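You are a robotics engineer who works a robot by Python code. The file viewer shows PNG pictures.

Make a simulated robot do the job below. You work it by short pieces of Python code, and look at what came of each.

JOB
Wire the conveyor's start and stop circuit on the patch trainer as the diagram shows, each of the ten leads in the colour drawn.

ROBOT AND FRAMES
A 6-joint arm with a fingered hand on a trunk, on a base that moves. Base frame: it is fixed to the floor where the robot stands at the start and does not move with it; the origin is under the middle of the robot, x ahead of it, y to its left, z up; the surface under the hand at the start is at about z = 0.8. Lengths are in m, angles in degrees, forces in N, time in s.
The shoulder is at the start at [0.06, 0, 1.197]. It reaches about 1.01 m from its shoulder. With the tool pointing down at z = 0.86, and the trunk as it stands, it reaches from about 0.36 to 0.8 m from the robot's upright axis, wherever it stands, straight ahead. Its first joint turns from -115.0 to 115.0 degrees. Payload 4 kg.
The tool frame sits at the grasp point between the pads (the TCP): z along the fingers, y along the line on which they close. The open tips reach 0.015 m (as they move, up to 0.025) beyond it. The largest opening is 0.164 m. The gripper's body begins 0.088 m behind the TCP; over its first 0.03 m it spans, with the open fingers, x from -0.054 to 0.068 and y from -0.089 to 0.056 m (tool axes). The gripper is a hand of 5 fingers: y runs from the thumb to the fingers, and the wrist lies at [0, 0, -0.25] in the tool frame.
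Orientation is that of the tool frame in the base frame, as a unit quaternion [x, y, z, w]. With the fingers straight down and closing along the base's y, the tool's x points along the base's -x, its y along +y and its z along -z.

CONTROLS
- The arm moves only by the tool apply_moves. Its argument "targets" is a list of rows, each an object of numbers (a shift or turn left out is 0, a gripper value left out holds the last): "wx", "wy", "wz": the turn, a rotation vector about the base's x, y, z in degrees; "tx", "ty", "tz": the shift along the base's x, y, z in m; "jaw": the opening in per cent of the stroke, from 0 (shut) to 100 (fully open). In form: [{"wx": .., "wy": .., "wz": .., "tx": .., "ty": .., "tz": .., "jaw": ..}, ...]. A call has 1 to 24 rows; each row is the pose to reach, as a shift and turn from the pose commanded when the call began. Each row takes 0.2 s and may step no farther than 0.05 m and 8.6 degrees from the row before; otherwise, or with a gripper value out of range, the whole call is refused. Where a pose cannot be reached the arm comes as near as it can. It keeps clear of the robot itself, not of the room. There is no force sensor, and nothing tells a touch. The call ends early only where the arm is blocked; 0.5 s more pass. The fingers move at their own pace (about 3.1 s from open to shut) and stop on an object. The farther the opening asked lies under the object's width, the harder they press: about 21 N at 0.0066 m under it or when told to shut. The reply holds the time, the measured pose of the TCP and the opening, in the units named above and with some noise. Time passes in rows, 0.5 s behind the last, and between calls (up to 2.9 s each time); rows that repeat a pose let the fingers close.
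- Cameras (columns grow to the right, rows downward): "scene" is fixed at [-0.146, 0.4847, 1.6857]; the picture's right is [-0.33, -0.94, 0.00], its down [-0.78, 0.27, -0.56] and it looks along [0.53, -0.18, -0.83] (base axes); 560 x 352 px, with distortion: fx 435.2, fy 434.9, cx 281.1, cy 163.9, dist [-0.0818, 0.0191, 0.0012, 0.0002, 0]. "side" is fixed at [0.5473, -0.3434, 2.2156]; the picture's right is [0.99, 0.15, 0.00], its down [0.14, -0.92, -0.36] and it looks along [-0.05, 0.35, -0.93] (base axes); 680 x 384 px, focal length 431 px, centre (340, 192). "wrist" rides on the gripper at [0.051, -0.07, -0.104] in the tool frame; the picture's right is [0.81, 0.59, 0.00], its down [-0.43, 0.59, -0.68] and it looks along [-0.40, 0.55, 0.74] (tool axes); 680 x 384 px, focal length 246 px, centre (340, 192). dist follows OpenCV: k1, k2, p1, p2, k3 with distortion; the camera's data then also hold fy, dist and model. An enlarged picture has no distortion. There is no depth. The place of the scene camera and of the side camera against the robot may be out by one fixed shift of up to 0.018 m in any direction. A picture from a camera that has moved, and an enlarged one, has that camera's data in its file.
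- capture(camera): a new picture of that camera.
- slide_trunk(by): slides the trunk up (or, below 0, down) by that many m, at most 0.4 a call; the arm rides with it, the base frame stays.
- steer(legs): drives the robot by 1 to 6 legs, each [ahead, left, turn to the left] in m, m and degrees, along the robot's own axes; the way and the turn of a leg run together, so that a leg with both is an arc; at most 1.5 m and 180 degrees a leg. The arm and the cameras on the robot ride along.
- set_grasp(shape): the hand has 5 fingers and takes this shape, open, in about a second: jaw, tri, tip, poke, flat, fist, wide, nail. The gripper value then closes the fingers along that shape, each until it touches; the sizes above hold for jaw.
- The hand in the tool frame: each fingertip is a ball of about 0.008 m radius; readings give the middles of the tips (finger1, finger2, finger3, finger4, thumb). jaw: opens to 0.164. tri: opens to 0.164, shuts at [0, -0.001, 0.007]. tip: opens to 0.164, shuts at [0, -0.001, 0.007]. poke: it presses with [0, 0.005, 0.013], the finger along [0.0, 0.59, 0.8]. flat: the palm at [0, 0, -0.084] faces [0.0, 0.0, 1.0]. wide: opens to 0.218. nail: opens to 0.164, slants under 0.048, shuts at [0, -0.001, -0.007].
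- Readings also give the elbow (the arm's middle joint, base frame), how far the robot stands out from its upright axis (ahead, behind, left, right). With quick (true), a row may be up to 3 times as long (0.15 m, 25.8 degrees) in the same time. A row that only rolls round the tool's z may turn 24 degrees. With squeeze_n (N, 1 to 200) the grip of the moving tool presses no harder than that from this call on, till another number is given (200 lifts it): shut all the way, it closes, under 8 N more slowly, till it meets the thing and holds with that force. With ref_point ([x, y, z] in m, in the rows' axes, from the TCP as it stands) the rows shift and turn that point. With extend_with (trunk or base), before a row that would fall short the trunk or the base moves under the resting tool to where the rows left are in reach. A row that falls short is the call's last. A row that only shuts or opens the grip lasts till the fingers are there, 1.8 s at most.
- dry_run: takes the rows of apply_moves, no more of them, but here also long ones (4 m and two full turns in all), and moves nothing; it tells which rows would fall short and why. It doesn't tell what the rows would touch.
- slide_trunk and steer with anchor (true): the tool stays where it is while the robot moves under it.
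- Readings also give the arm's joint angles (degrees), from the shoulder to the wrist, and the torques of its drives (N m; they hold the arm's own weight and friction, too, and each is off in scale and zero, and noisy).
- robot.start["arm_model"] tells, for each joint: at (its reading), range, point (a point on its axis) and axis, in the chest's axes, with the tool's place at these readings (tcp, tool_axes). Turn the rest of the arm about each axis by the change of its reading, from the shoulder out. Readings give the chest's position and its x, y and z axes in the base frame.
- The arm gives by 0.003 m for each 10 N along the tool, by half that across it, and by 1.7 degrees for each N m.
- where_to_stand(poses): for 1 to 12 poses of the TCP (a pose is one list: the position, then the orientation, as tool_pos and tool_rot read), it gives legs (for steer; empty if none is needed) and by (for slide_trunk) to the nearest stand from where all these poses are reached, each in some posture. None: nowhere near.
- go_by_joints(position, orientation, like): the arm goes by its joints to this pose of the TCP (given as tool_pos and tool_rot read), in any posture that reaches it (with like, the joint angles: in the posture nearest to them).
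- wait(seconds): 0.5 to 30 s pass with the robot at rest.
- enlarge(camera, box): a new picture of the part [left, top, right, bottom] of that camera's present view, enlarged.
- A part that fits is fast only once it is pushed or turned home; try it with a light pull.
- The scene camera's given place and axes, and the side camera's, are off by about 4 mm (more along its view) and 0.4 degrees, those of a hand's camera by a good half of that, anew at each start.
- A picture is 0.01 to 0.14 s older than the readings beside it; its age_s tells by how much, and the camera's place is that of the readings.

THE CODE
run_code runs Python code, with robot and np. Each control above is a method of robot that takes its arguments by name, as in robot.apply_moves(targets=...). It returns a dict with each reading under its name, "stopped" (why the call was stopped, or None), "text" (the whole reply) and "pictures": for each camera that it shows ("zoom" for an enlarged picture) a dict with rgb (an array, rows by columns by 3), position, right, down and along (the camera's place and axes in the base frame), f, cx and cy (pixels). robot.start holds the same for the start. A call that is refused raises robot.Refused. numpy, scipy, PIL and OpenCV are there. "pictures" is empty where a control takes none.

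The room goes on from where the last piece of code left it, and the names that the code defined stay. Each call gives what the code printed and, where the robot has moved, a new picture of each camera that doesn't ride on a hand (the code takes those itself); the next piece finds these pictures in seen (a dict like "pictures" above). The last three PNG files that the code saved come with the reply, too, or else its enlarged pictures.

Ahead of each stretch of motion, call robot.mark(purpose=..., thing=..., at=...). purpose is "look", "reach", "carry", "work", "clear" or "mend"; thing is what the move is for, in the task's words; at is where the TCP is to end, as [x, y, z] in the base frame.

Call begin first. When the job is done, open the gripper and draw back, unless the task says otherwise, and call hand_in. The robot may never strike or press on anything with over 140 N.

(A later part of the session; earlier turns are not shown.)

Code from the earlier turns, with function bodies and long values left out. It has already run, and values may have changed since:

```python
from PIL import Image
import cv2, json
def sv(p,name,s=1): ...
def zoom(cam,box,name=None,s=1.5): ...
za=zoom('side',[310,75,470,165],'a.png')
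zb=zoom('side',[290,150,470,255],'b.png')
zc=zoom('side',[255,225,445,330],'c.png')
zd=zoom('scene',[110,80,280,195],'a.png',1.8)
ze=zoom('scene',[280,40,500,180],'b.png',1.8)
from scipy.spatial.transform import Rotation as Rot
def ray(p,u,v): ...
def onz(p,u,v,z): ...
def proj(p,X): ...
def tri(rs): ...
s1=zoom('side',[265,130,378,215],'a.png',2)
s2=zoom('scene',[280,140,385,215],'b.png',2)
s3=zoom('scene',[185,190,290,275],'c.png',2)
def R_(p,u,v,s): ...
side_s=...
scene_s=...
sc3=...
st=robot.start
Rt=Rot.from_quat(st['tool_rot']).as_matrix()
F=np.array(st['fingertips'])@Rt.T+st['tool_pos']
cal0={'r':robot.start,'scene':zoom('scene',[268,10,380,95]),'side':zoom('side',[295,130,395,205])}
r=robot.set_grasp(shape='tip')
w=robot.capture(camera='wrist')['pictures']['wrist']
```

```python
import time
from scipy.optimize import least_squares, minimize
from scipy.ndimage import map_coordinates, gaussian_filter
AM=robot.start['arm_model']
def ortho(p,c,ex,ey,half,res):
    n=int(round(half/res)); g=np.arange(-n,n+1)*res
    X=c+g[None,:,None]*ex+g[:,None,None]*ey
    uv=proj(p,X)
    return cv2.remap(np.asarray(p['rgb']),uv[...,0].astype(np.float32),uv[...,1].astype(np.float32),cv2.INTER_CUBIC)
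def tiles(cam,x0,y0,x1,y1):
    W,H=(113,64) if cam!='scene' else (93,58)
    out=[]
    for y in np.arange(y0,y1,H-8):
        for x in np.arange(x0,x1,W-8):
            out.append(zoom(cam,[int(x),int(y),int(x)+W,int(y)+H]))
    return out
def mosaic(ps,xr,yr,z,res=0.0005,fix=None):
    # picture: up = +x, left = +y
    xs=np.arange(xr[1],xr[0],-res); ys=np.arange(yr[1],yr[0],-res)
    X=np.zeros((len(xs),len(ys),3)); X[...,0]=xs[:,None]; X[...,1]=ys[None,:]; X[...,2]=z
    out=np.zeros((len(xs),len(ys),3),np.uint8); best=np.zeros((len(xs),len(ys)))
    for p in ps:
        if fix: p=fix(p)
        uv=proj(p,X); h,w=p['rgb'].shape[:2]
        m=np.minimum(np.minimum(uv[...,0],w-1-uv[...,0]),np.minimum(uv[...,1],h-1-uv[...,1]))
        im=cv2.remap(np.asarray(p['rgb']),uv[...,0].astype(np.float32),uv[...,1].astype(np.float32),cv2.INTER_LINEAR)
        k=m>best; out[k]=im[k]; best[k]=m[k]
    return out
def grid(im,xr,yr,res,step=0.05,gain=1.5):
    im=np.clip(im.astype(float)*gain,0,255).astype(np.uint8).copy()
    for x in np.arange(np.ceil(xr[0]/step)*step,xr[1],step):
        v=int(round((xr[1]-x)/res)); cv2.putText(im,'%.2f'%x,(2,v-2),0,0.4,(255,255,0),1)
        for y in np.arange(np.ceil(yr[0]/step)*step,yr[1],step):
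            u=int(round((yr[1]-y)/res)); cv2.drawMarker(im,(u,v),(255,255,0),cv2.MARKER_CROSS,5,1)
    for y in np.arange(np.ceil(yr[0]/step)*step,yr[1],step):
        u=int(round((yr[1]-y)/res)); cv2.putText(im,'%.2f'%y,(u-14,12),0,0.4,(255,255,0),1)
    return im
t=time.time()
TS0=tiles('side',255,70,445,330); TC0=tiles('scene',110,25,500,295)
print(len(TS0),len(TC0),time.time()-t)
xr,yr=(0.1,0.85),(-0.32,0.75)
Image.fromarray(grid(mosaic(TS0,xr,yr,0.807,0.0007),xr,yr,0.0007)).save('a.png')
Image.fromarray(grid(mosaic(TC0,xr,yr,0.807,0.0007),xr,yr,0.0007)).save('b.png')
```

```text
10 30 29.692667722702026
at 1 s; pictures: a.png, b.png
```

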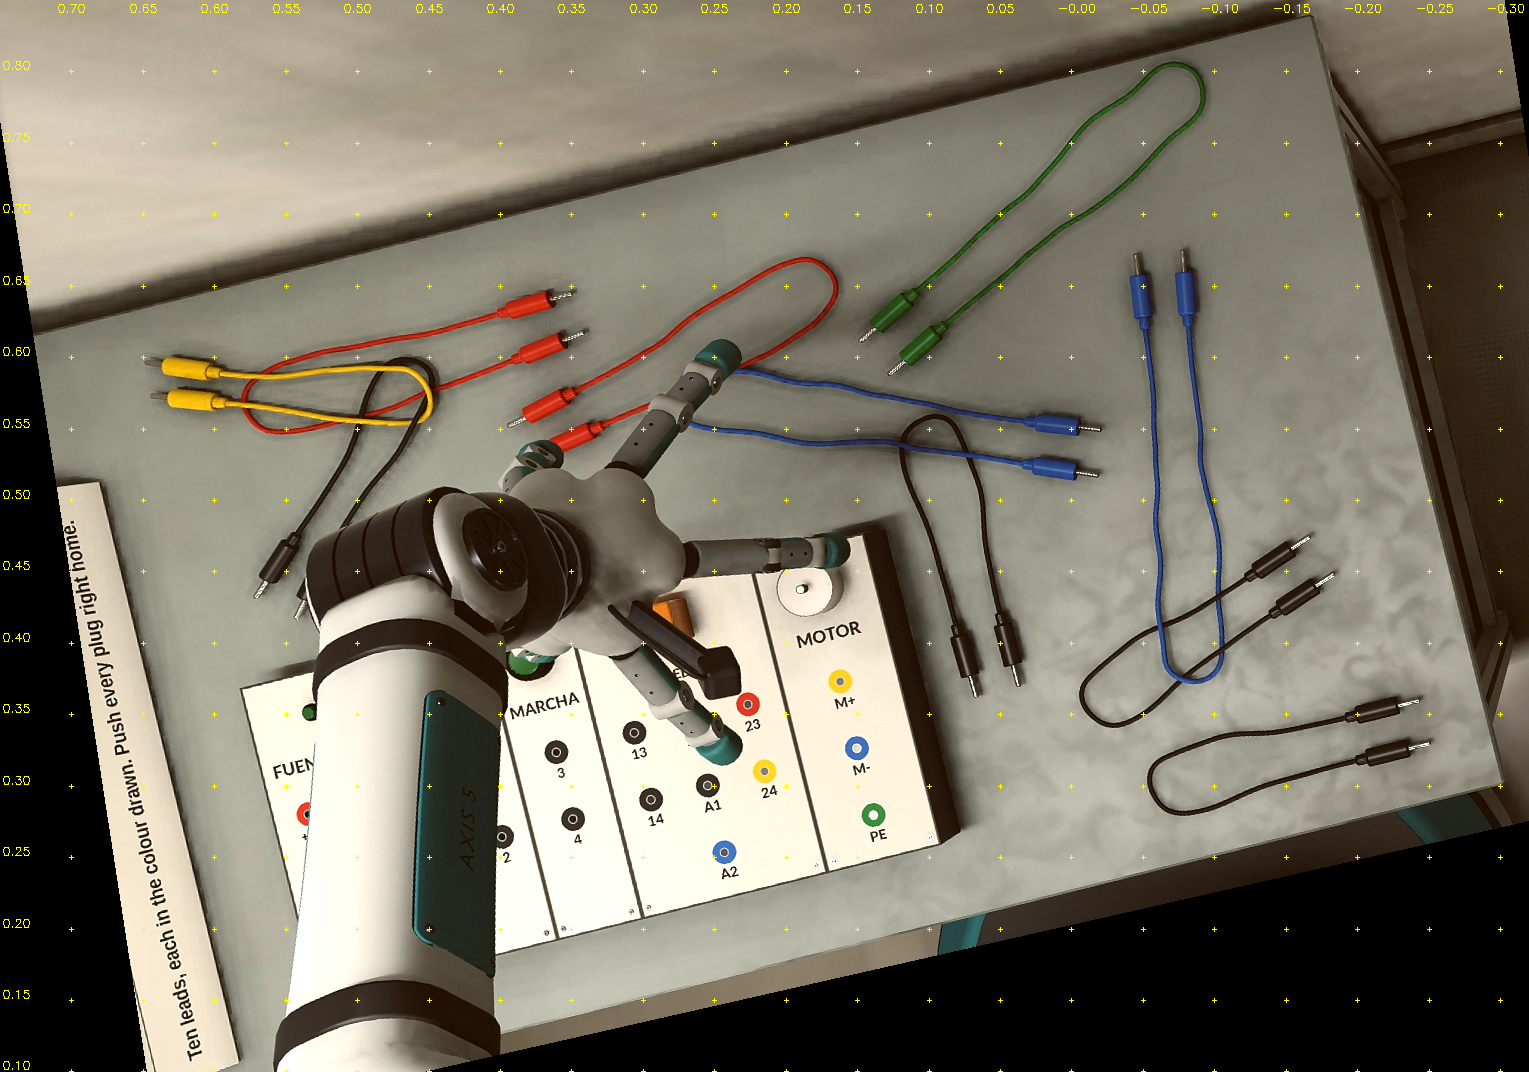

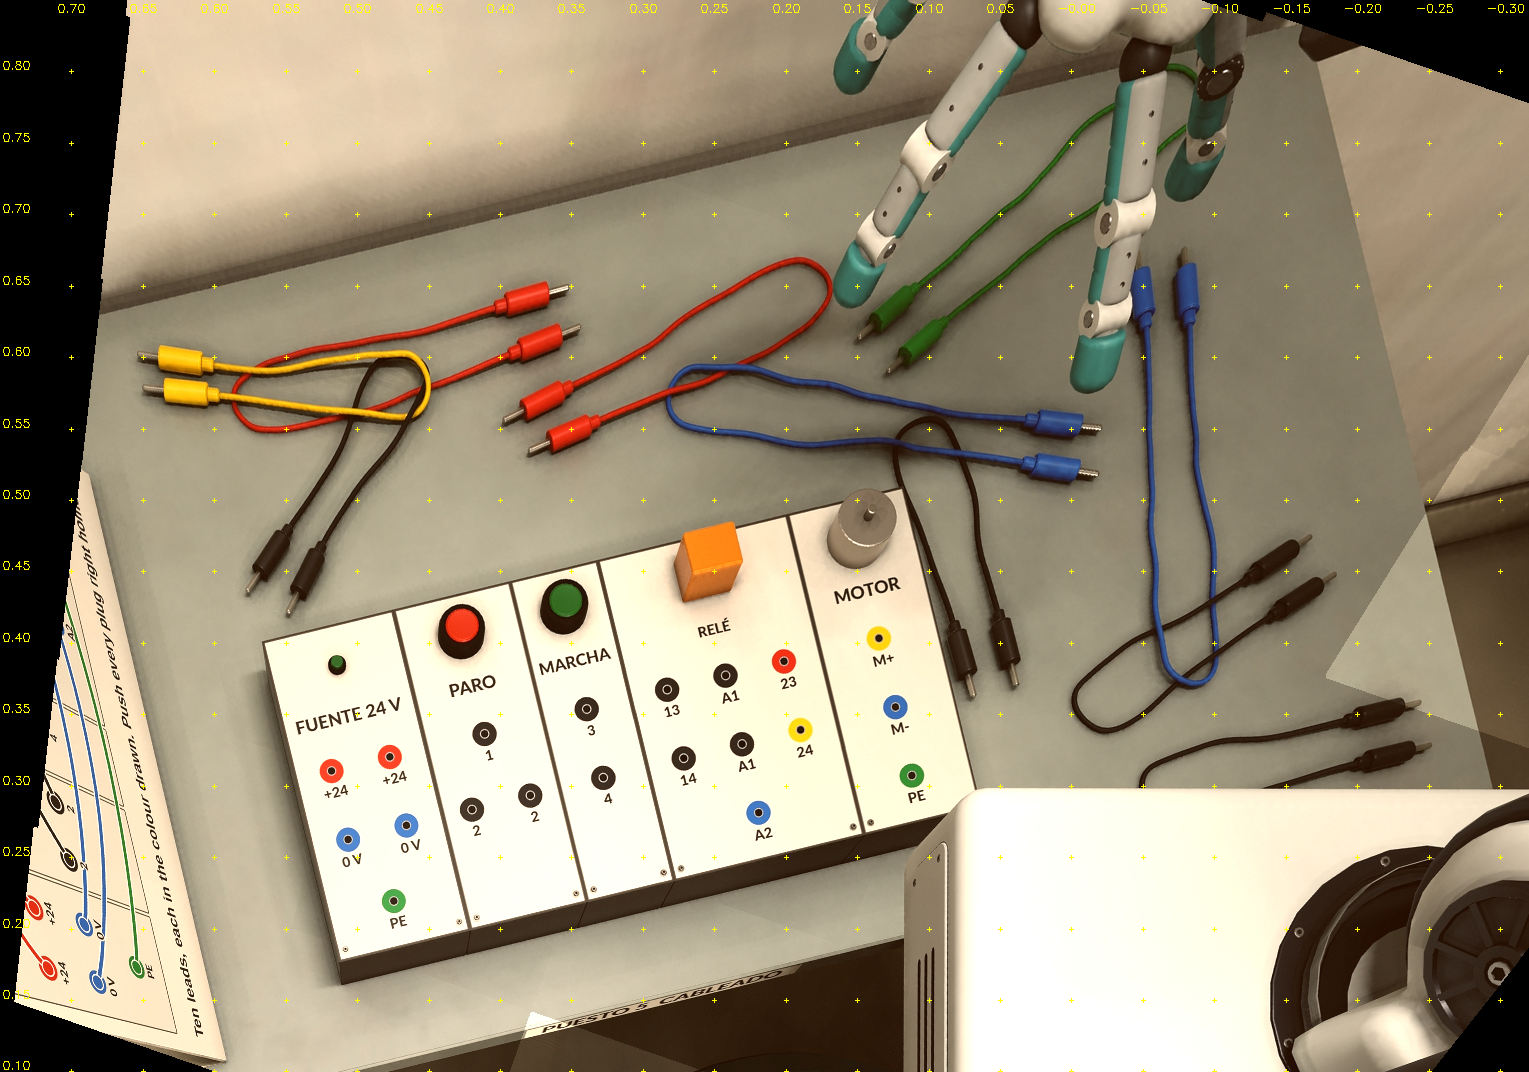

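```python
# panel layout (u to the right along the panel, v away from the robot), to be refined
LAY={'+24l':(0,46),'+24r':(40,46),'0Vl':(0,0),'0Vr':(40,0),'PEf':(20,-46),'1':(106,46),'2l':(86,0),'2r':(126,0),'3':(177,46),'4':(177,0),
'13':(232,46),'A1u':(272,46),'23':(312,46),'14':(232,0),'A1l':(272,0),'24':(312,0),'A2':(272,-46),'M+':(377,46),'M-':(377,0),'PEm':(377,-46)}
LAY={k:np.array(v)/1000. for k,v in LAY.items()}
PAN=np.array([0.2435,0.505,0.844,np.radians(13.8)])
def pan2w(uv,P=None,h=0):
    P=PAN if P is None else P
    c,s=np.cos(P[3]),np.sin(P[3])
    return np.array([P[0]+uv[0]*s+uv[1]*c,P[1]-uv[0]*c+uv[1]*s,P[2]+h])
def ring(p,X0,search=0.006,res=0.0002,r0=0.008):
    """centre of a socket's coloured disc, found in the picture laid onto the panel plane; gives pixel, fit error, share of the rim seen, radius"""
    im=ortho(p,X0,np.array([1.,0,0]),np.array([0,1.,0]),r0+search+0.003,res).astype(np.float32)
    g=gaussian_filter(im[...,2]+im[...,1]*0.3,0.8); n=g.shape[0]//2
    an=np.linspace(0,2*np.pi,72,endpoint=False); cs=np.stack([np.cos(an),np.sin(an)],1)
    s=int(search/res); offs=np.array([(a,b) for a in range(-s,s+1,2) for b in range(-s,s+1,2)])
    def samp(c,r): return map_coordinates(g,[c[...,1,None]+n+r*cs[:,1],c[...,0,None]+n+r*cs[:,0]],order=1)
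    sc=np.clip(samp(offs,(r0+0.0009)/res)-samp(offs,(r0-0.0009)/res),-30,30).mean(-1)
    c=offs[np.argmax(sc)].astype(float); r=r0/res
    for it in range(3):
        rr=r+np.arange(-7,7.01,0.25)
        pr=np.stack([samp(c,x) for x in rr],1); dg=np.gradient(pr,axis=1)
        k=np.argmax(dg,1); ok=(dg.max(1)>0.35*np.percentile(dg.max(1),75))&(k>1)&(k<len(rr)-2)
        if ok.sum()<20: return None
        pts=c+rr[k][:,None]*cs
        f=least_squares(lambda q:np.linalg.norm(pts[ok]-q[:2],axis=1)-q[2],[*c,r],loss='cauchy',f_scale=0.7)
        c=f.x[:2]; r=f.x[2]
    inl=np.abs(f.fun)<1.5
    X=X0+np.array([c[0],c[1],0])*res
    return proj(p,X),float(np.std(f.fun[inl])*res),inl.sum()/72,r*res,X
def inside(p,X,m=25):
    if (X-p['position'])@p['along']<0.02: return False
    u,v=proj(p,X); h,w=p['rgb'].shape[:2]; return m<u<w-m and m<v<h-m
OBS=[]
for cam,ps in (('scene',TC0),('side',TS0)):
    for k in LAY:
        X=pan2w(LAY[k]); best=None
        for p in ps:
            if inside(p,X,32 if cam=='scene' else 22):
                q=ring(p,X)
                if q and q[2]>0.8 and (best is None or q[2]>best[1][2]): best=(p,q)
        if best:
            OBS.append((cam,{a:b for a,b in best[0].items() if a!='rgb'},k,best[1][0])); print(cam,k,np.round(best[1][1:4],4),(best[1][4]-X)*1000)
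wz=zoom('wrist',[400,0,570,130],'a.png'); wz2=zoom('wrist',[540,90,680,190],'b.png')
print({a:b for a,b in wz.items() if a!='rgb'})
```

```text
scene +24l [0.0001 1.     0.0081] [3.2441 0.8538 0.    ]
scene +24r [0.0001 1.     0.0081] [3.0839 0.6453 0.    ]
scene 0Vl [0.0001 1.     0.0081] [1.8864 0.72   0.    ]
scene 0Vr [0.0001 1.     0.0081] [1.8245 0.4767 0.    ]
scene PEf [0.0001 1.     0.0081] [0.6081 0.4811 0.    ]
scene 1 [0.0001 1.     0.0082] [2.7705 1.2123 0.    ]
scene 2l [0.0001 1.     0.0082] [1.4393 1.1827 0.    ]
scene 2r [0.0001 1.     0.0082] [1.3781 0.9619 0.    ]
scene 3 [0.     1.     0.0082] [2.4723 1.6822 0.    ]
scene 4 [0.     1.     0.0082] [1.1044 1.555  0.    ]
scene 13 [0.0001 1.     0.0082] [2.3809 1.1649 0.    ]
scene A1u [0.0001 1.     0.0082] [2.3203 0.8839 0.    ]
scene 23 [0.0001 1.     0.0081] [2.2587 0.534  0.    ]
scene 14 [0.0001 1.     0.0082] [0.9956 1.03   0.    ]
scene A1l [0.0001 1.     0.0082] [0.9422 0.7888 0.    ]
scene A2 [0.0001 1.     0.0081] [-0.3217  0.6828  0.    ]
scene M+ [0.0001 1.     0.0082] [2.1916 0.036  0.    ]
scene M- [0.0001 1.     0.0082] [ 0.8043 -0.1228  0.    ]
side 3 [0.0001 1.     0.0081] [-0.6932 -1.7483  0.    ]
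side 4 [0.0001 1.     0.0081] [-1.6349 -2.1335  0.    ]
side 13 [0.0001 1.     0.0081] [-0.5814 -1.5416  0.    ]
side 23 [0.0001 1.     0.0081] [-0.3096 -1.2723  0.    ]
side 14 [0.0001 1.     0.0081] [-1.493 -1.901  0.   ]
side A1l [0.0001 1.     0.0081] [-1.4035 -1.7365  0.    ]
side 24 [0.0001 1.     0.008 ] [-1.2671 -1.659   0.    ]
side A2 [0.0001 0.9722 0.008 ] [-2.2187 -2.0727  0.    ]
side M+ [0.0001 1.     0.0081] [-0.1356 -1.0017  0.    ]
side M- [0.0001 1.     0.0081] [-1.0635 -1.3906  0.    ]
side PEm [0.0001 1.     0.0081] [-1.8821 -1.7488  0.    ]
{'position': array([0.4361, 0.1125, 1.1607]), 'right': array([-0.8082,  0.5888, -0.0007]), 'down': array([0.4342, 0.5969, 0.6747]), 'along': array([ 0.3977,  0.545 , -0.7381]), 'f': 726.5, 'cx': -88.3, 'cy': 567.1, 'age_s': 0.044}
at 1 s; pictures: a.png, b.png
```

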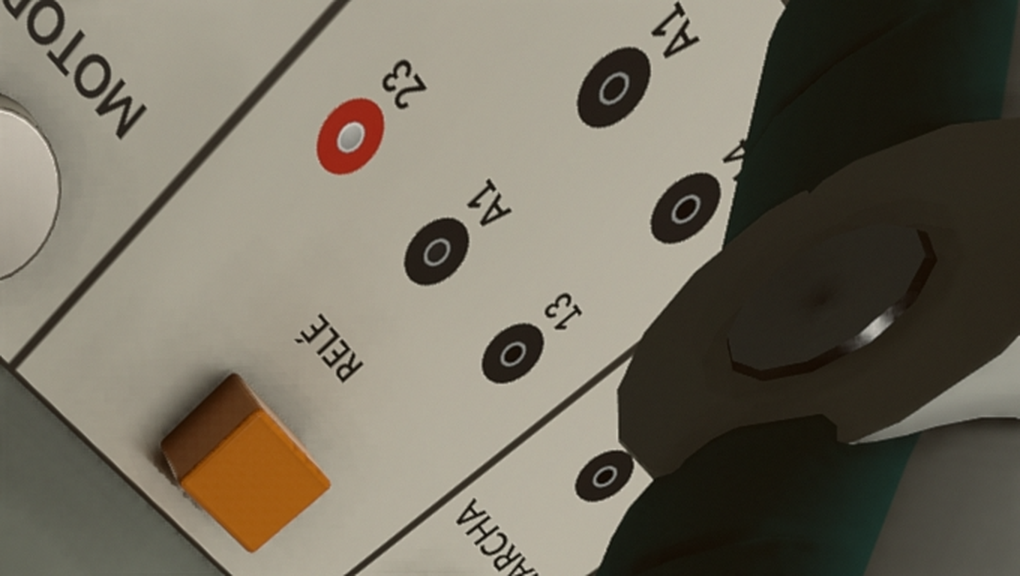

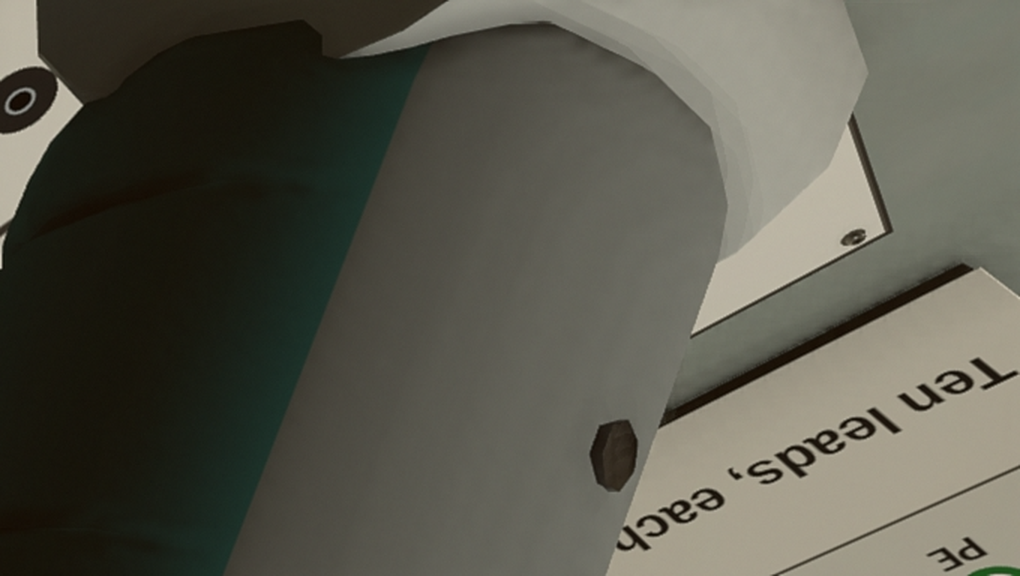

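```python
def meta(p): return {a:b for a,b in p.items() if a!='rgb'}
CAL={'scene':np.zeros(6),'side':np.zeros(6),'wrist':np.zeros(6)}
def camname(p):
    if np.allclose(p['position'],[-0.146,0.4847,1.6857],atol=1e-3): return 'scene'
    if np.allclose(p['position'],[0.5473,-0.3434,2.2156],atol=1e-3): return 'side'
    return 'wrist'
def fix(p,c=None):
    if p.get('fixed'): return p
    cam=camname(p); c=CAL[cam] if c is None else c[cam]
    M=np.stack([p['right'],p['down'],p['along']],1).astype(float)
    U,_,Vt=np.linalg.svd(M); M=U@Vt
    q=dict(p); q['fixed']=True
    q['position']=np.array(p['position'])+(M@c[:3] if cam=='wrist' else c[:3])
    M2=M@Rot.from_rotvec(c[3:]).as_matrix()
    q['right'],q['down'],q['along']=M2.T
    return q
for k,uv in {'23':(350,136),'A1u':(436,251),'13':(513,353),'A1l':(613,87),'14':(685,208),'3':(604,476)}.items():
    X=onz(wz,uv[0]/1.5,uv[1]/1.5,0.844); q=ring(wz,X,search=0.002)
    print(k,np.round(q[1:4],4),(q[4]-pan2w(LAY[k]))*1000)
    OBS.append(('wrist',meta(wz),k,q[0]))
# fingertips in the fixed cameras (start pose)
Image.fromarray(cal0['side']['rgb']).resize((1360,768),Image.LANCZOS).save('a.png')
keys=list(LAY)
FT=[]  # (camera data, point, pixel)
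def bundle(verbose=True):
    global PAN,LAY,CAL
    L0={k:v.copy() for k,v in LAY.items()}
    us=sorted(set(round(v[0],4) for v in LAY0.values()))
    def unpack(x):
        c={'scene':x[0:6].copy(),'side':x[6:12].copy(),'wrist':x[12:18]}
        c['scene'][:3]+=x[18:21]; c['side'][:3]+=x[18:21]
        P=x[21:25]; du=dict(zip(us,x[26:26+len(us)]))
        L={k:np.array([v[0]+du[round(v[0],4)],np.sign(v[1])*x[25]]) for k,v in LAY0.items()}
        return c,P,L
    def res(x):
        c,P,L=unpack(x); out=[]
        for cam,p,k,uv in OBS:
            X=pan2w(L[k],P); q=fix(p,c); d=(X-q['position'])@q['along']
            s=0.0001 if cam!='wrist' else 0.0003+0.0015*d
            out+=list((proj(q,X)-uv)*d/p['f']/s)
        for p,X,uv,s in FT:
            q=fix(p,c); d=(X-q['position'])@q['along']; out+=list((proj(q,X)-uv)*d/p['f']/s)
        out+=list(x[0:3]/0.003)+list(x[3:6]/0.005)+list(x[6:9]/0.003)+list(x[9:12]/0.005)+list(x[12:15]/0.0018)+list(x[15:18]/0.003)+list(x[18:21]/0.01)
        out+=list(x[26:26+len(us)]/0.002); out.append(x[26]/1e-5)
        # the pairs of sockets stand 40 mm apart
        for a,b in ((0,0.04),(0.086,0.126),(0.232,0.272),(0.272,0.312)):
            out.append((x[26+us.index(b)]-x[26+us.index(a)])/0.0002)
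        return np.array(out)
    x0=np.r_[np.zeros(21),PAN,0.047,np.zeros(len(us))]
    f=least_squares(res,x0,x_scale=0.001,loss='soft_l1',f_scale=2)
    CAL,PAN,LAY=unpack(f.x)
    sd=np.sqrt(np.diag(np.linalg.inv(f.jac.T@f.jac)))
    if verbose:
        for k in CAL: print(k,CAL[k][:3]*1000,np.degrees(CAL[k][3:]))
        print('panel',PAN,np.degrees(PAN[3]),'sd',sd[21:25]*1000,'pitch',f.x[25],'rms',np.sqrt(np.mean(f.fun**2)))
        print({k:round(v[0]*1000,1) for k,v in LAY.items()})
    return f
LAY0={k:v.copy() for k,v in LAY.items()}
f=bundle()
im=cv2.resize(cal0['scene']['rgb'],None,fx=2,fy=2,interpolation=cv2.INTER_CUBIC)
im2=cv2.resize(cal0['side']['rgb'],None,fx=2,fy=2,interpolation=cv2.INTER_CUBIC)
for p,I in ((cal0['scene'],im),(cal0['side'],im2)):
    q=fix(p)
    for X in F:
        u=proj(q,X)*2+0.5; rr=0.008*q['f']/((X-q['position'])@q['along'])*2
        cv2.circle(I,(int(u[0]),int(u[1])),int(rr),(255,255,0),1); print(u,rr)
Image.fromarray(im).save('a.png');Image.fromarray(im2).save('b.png')
```

```text
23 [0.0001 1.     0.0079] [ 7.9498 10.6736  0.    ]
A1u [0.0001 1.     0.008 ] [ 8.1074 10.2257  0.    ]
13 [0.0001 1.     0.0079] [8.323  9.6764 0.    ]
A1l [0.0001 1.     0.008 ] [ 7.6258 10.2183  0.    ]
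14 [0.    1.    0.008] [7.8439 9.6624 0.    ]
3 [0.0001 0.9722 0.0079] [8.5973 8.9778 0.    ]
scene [ 6.1588  6.5308 -6.6041] [-0.1017 -0.2205 -0.1749]
side [ 5.3283  4.8859 -1.4128] [0.2297 0.1269 0.1663]
wrist [ 0.0383 -0.0952 -0.2511] [ 0.001   0.032  -0.0187]
panel [0.2493 0.5157 0.8394 0.2413] 13.824320663118773 sd [2.3096 2.3792 2.9176 2.8975] pitch 0.04713569791852996 rms 0.34267854330406206
{'+24l': np.float64(0.0), '+24r': np.float64(40.1), '0Vl': np.float64(0.0), '0Vr': np.float64(40.1), 'PEf': np.float64(20.1), '1': np.float64(105.2), '2l': np.float64(85.2), '2r': np.float64(125.2), '3': np.float64(175.4), '4': np.float64(175.4), '13': np.float64(230.6), 'A1u': np.float64(270.7), '23': np.float64(310.9), '14': np.float64(230.6), 'A1l': np.float64(270.7), '24': np.float64(310.9), 'A2': np.float64(270.7), 'M+': np.float64(376.0), 'M-': np.float64(376.0), 'PEm': np.float64(376.0)}
[792.8965 593.5542] 32.158975307395856
[368.2885 604.3071] 32.21430988057297
[229.8646 328.0799] 30.255002787910982
[538.6333 170.8054] 29.160399812331114
[873.1175 317.4862] 30.25066800462693
[365.4708 431.7337] 27.833764870568675
[527.3004 136.1016] 27.09537249928642
[884.0591 184.3068] 27.221140964659693
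[950.1309 511.0767] 28.041828681776625
[624.8847 667.2868] 28.44758359134851
at 1 s; pictures: a.png, b.png
```

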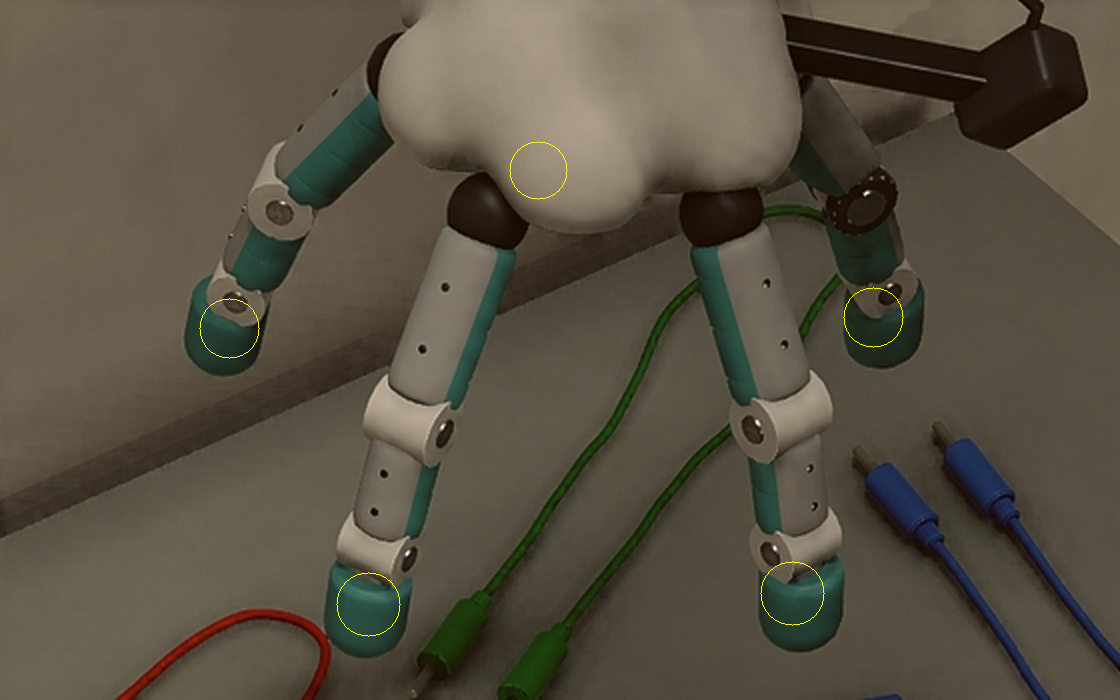

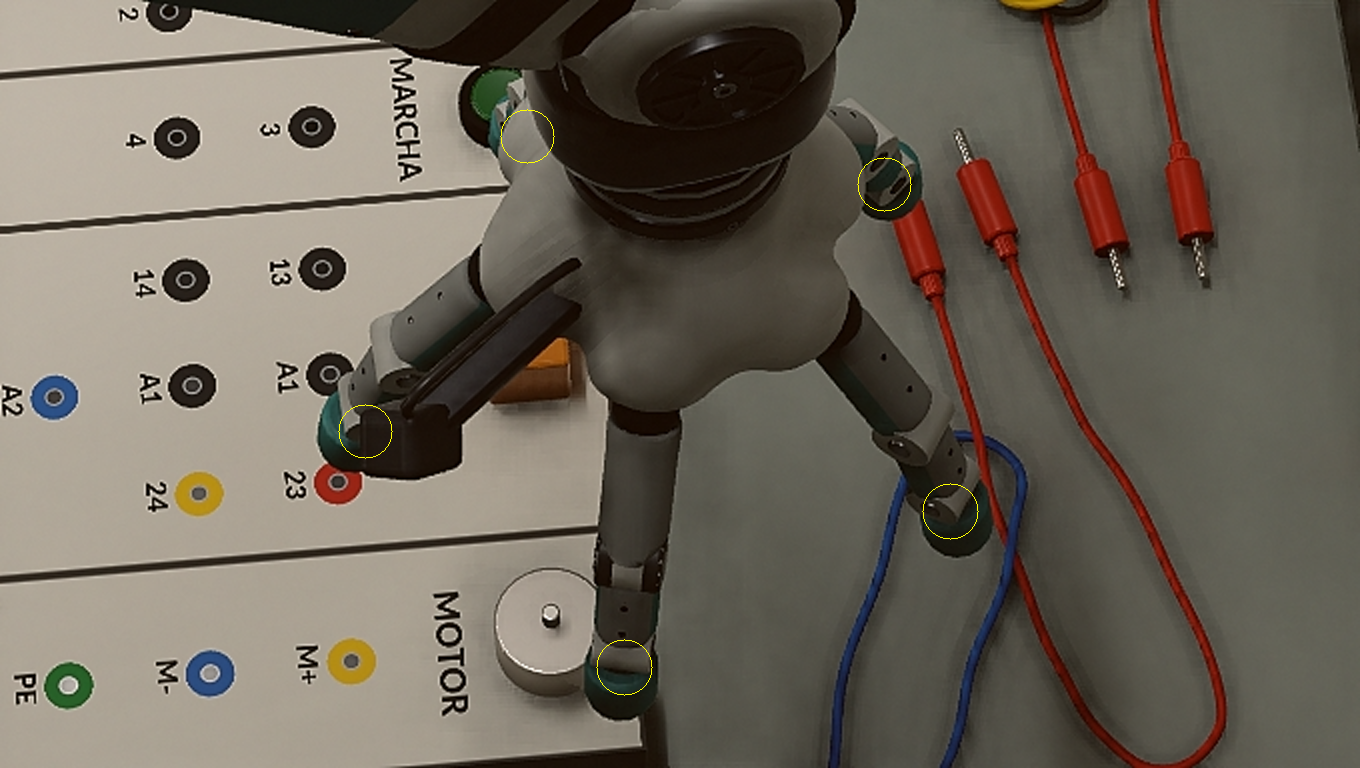

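```python
IDX=[0,1,3,4,5,6]
Q0=np.array(AM['at'])[IDX]; PTS=np.array(AM['point'])[IDX]; AXS=np.array(AM['axis'])[IDX]; AXS/=np.linalg.norm(AXS,axis=1)[:,None]
LIM=np.array(AM['range'])[IDX]
T0=np.array(AM['tcp']); TA0=np.array(AM['tool_axes']).T
def rotm(a,t):
    K=np.array([[0,-a[2],a[1]],[a[2],0,-a[0]],[-a[1],a[0],0]]); return np.eye(3)+np.sin(t)*K+(1-np.cos(t))*K@K
def Rz(d): return rotm(np.array([0,0,1.]),np.radians(d))
def fk(q,full=False):
    R=np.eye(3); t=np.zeros(3); P=[];A=[]
    for i in range(6):
        P.append(R@PTS[i]+t); A.append(R@AXS[i])
        M=rotm(AXS[i],np.radians(q[i]-Q0[i])); t=R@(PTS[i]-M@PTS[i])+t; R=R@M
    if full: return R@T0+t,R@TA0,np.array(P),np.array(A)
    return R@T0+t,R@TA0
# simple closed form, in the chest frame
SH=np.array([0.0588,-0.0017,0.0004]); L1=np.linalg.norm(PTS[2]-PTS[1]); fw=PTS[4]-PTS[2]; L2=np.linalg.norm(fw)
e0=np.degrees(np.arctan2((PTS[2]-PTS[1])[2],np.hypot(*(PTS[2]-PTS[1])[:2]))); f0=np.degrees(np.arctan2(fw[2],np.hypot(*fw[:2]))); a0=np.degrees(np.arcsin(AXS[3][2]))
print(L1,L2,e0,f0,a0)
def ik(p,R,flip=False):
    W=p-0.25*R[:,2]-SH; az=np.degrees(np.arctan2(W[1],W[0])); r=np.hypot(W[0],W[1]); D=np.hypot(r,W[2])
    if D>L1+L2-1e-4 or D<0.12: return None
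    e=np.degrees(np.arctan2(W[2],r)+np.arccos((L1*L1+D*D-L2*L2)/(2*L1*D)))
    f=np.degrees(np.arctan2(W[2]-L1*np.sin(np.radians(e)),r-L1*np.cos(np.radians(e))))
    q1=-az; q2=Q0[1]+(e0-e); q3=Q0[2]+((e-f)-(e0-f0))
    a=np.radians(a0+f-f0)
    ax=Rz(az)@np.array([np.cos(a),0,np.sin(a)]); ay=Rz(az)@np.array([0,1.,0]); an=np.cross(ay,ax)
    z=R[:,2]; q5=np.degrees(np.arccos(np.clip(z@ax,-1,1))); q4=np.degrees(np.arctan2(z@ay,z@an))
    if flip: q5=-q5; q4=(q4+360)%360-180
    y5=rotm(ax,np.radians(q4))@ay
    q6=np.degrees(np.arctan2(np.cross(y5,R[:,1])@z,y5@R[:,1]))-90.05
    return np.array([q1,q2,q3,q4,q5,(q6+180)%360-180])
print(ik(T0,TA0),Q0)
for t in range(3):
    q=np.array([np.random.uniform(-60,60),np.random.uniform(0,70),np.random.uniform(40,130),np.random.uniform(-100,100),np.random.uniform(10,80),np.random.uniform(-150,150)])
    print(q,ik(*fk(q)))
xr,yr=(0.28,0.72),(-0.28,0.30)
Image.fromarray(grid(mosaic(TS0,xr,yr,0.803,0.0004,fix),xr,yr,0.0004)).save('a.png')
xr,yr=(0.40,0.70),(0.28,0.70)
Image.fromarray(grid(mosaic(TC0,xr,yr,0.803,0.0003,fix),xr,yr,0.0003)).save('b.png')
z=zoom('wrist',[300,235,385,335],'c.png')
```

```text
0.354889475752663 0.40603827405800064 70.14826523694813 -32.740547679553785 -38.25054398662577
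[-22.9404  13.6233 114.7358   0.087   51.6267 -67.1634] [-22.96  13.63 114.71   0.02  51.65 -67.06]
[  28.6892   27.1911  109.9316  -55.6495   33.2981 -127.9038] [  28.7091   27.2717  109.9275  -55.5189   33.2209 -128.0352]
[ 30.682   12.3801 126.5042  76.7807  35.2078  -4.8673] [ 30.7053  12.4604 126.5206  76.8946  35.2864  -4.9863]
[  41.4335   45.3844   70.1844  -14.8317   12.0503 -117.673 ] [  41.4607   45.4925   70.1682  -14.4281   12.0321 -118.043 ]
at 1 s; pictures: a.png, b.png, c.png
```

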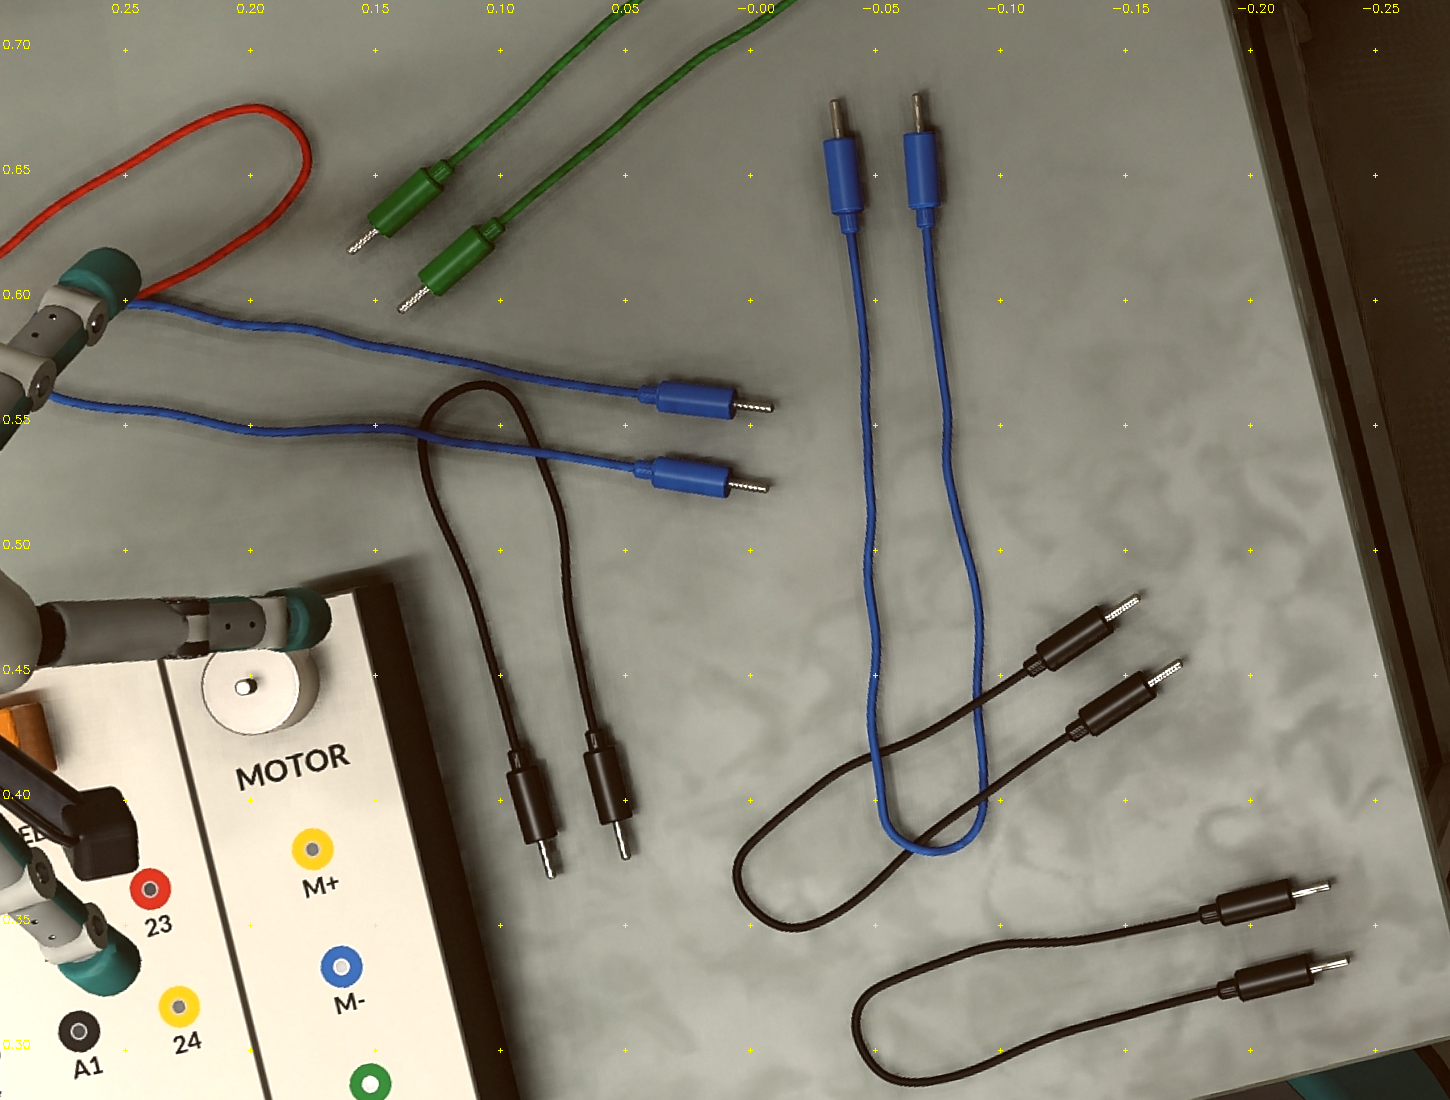

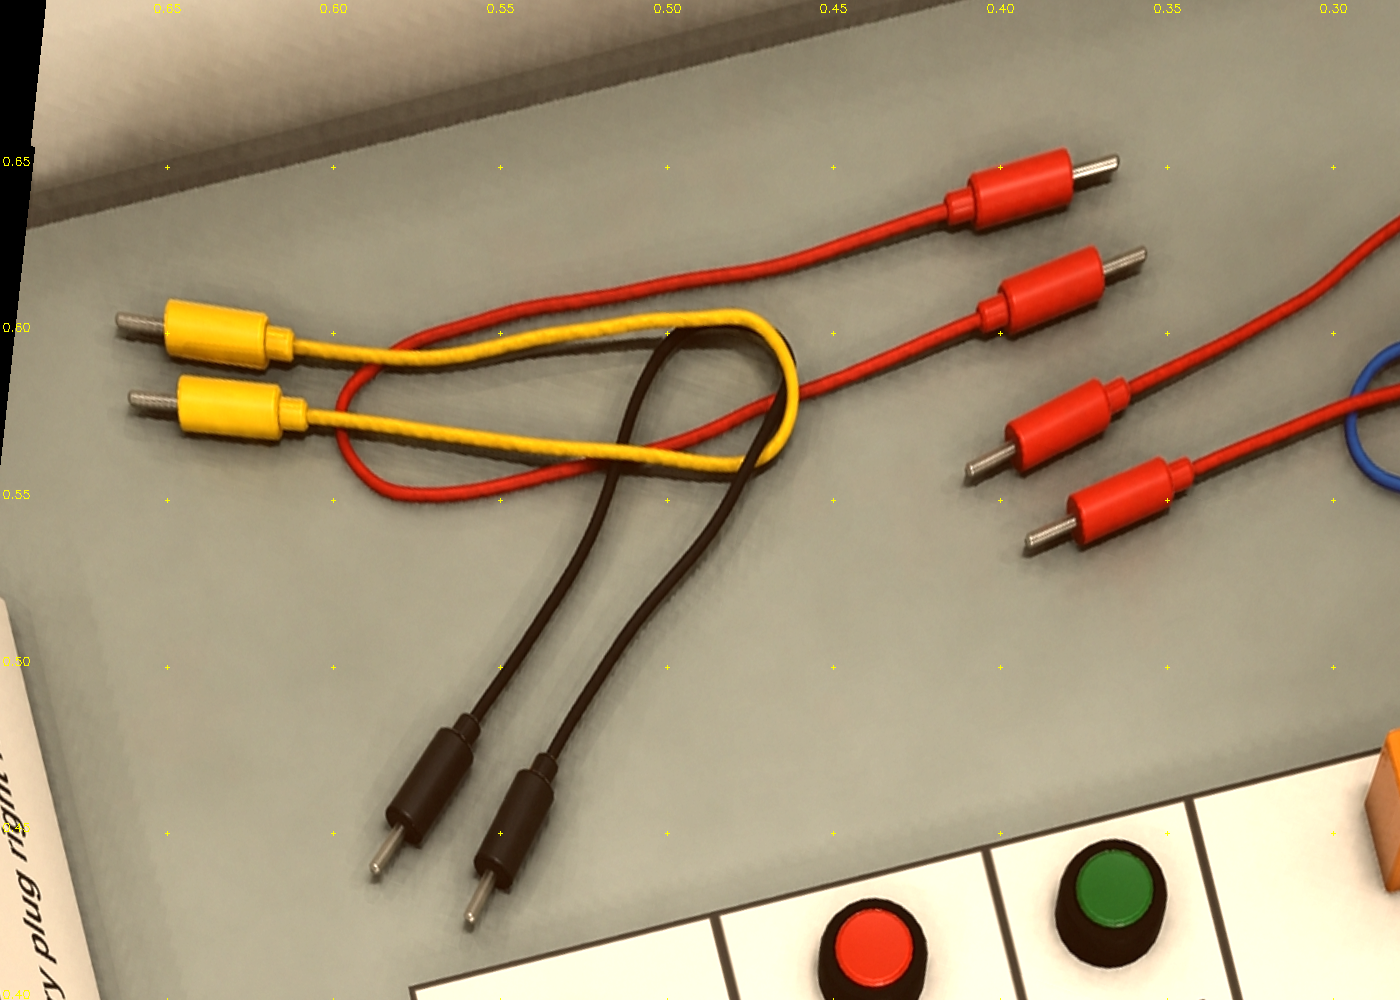

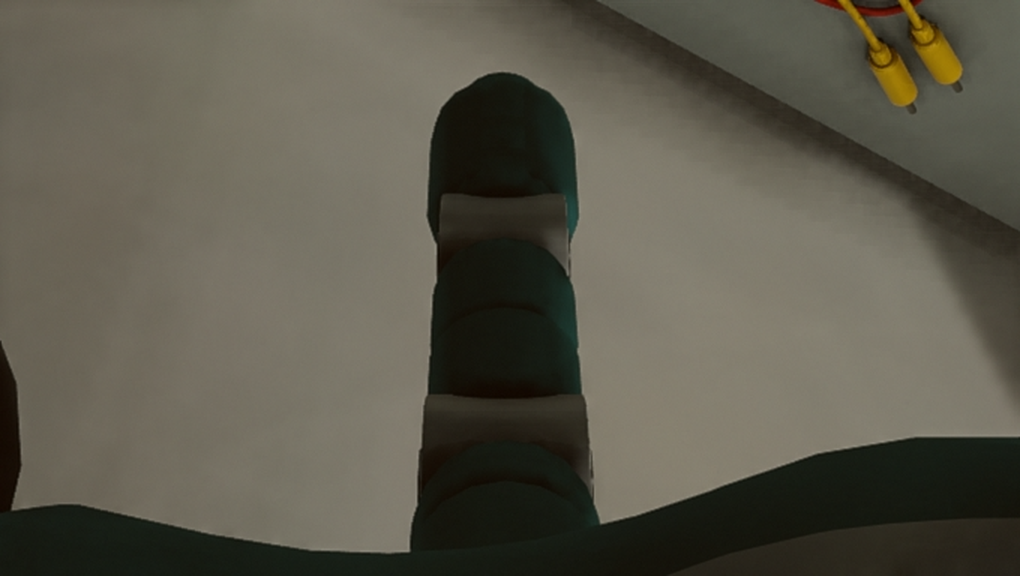

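```python
def zat(cam,X,wpx=None,full=None):
    """enlarged picture round a point"""
    p=full if full is not None else (robot.start['pictures'][cam] if cam!='wrist' else robot.capture(camera='wrist')['pictures']['wrist'])
    u,v=proj(fix(p),np.asarray(X,float)); h,w=p['rgb'].shape[:2]
    W=wpx or w/6.; H=W*h/w
    u=np.clip(u,W/2,w-W/2); v=np.clip(v,H/2,h-H/2)
    return robot.enlarge(camera=cam,box=[int(round(u-W/2)),int(round(v-H/2)),int(round(u+W/2)),int(round(v+H/2))])['pictures']['zoom']
def crop(p,X,half,out=450,gain=1.6):
    q=fix(p); u,v=proj(q,np.asarray(X,float)); s=out/(2*half*q['f']/((np.asarray(X)-q['position'])@q['along']))
    M=np.array([[s,0,out/2-s*u],[0,s,out/2-s*v]])
    im=cv2.warpAffine(np.asarray(p['rgb']),M,(out,out),flags=cv2.INTER_CUBIC)
    return np.clip(im.astype(float)*gain,0,255).astype(np.uint8),M
pts=[[0.59,0.27,0.803],[0.545,0.11,0.803],[0.41,-0.07,0.803],[0.58,0.49,0.803]]
ims=[crop(zat('scene',X),X,0.045,400)[0] for X in pts]; ims2=[crop(zat('side',X),X,0.045,400)[0] for X in pts]
Image.fromarray(np.vstack([np.hstack(ims),np.hstack(ims2)])).save('a.png')
S0=fix(robot.start['pictures']['side']); C0=fix(robot.start['pictures']['scene'])
sv({'rgb':np.clip(seen['side']['rgb']*1.5,0,255)},'b.png',2.2)
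sv({'rgb':np.clip(seen['scene']['rgb']*1.5,0,255)},'c.png',2.2)
```

```text
at 1 s; pictures: a.png, b.png, c.png
```

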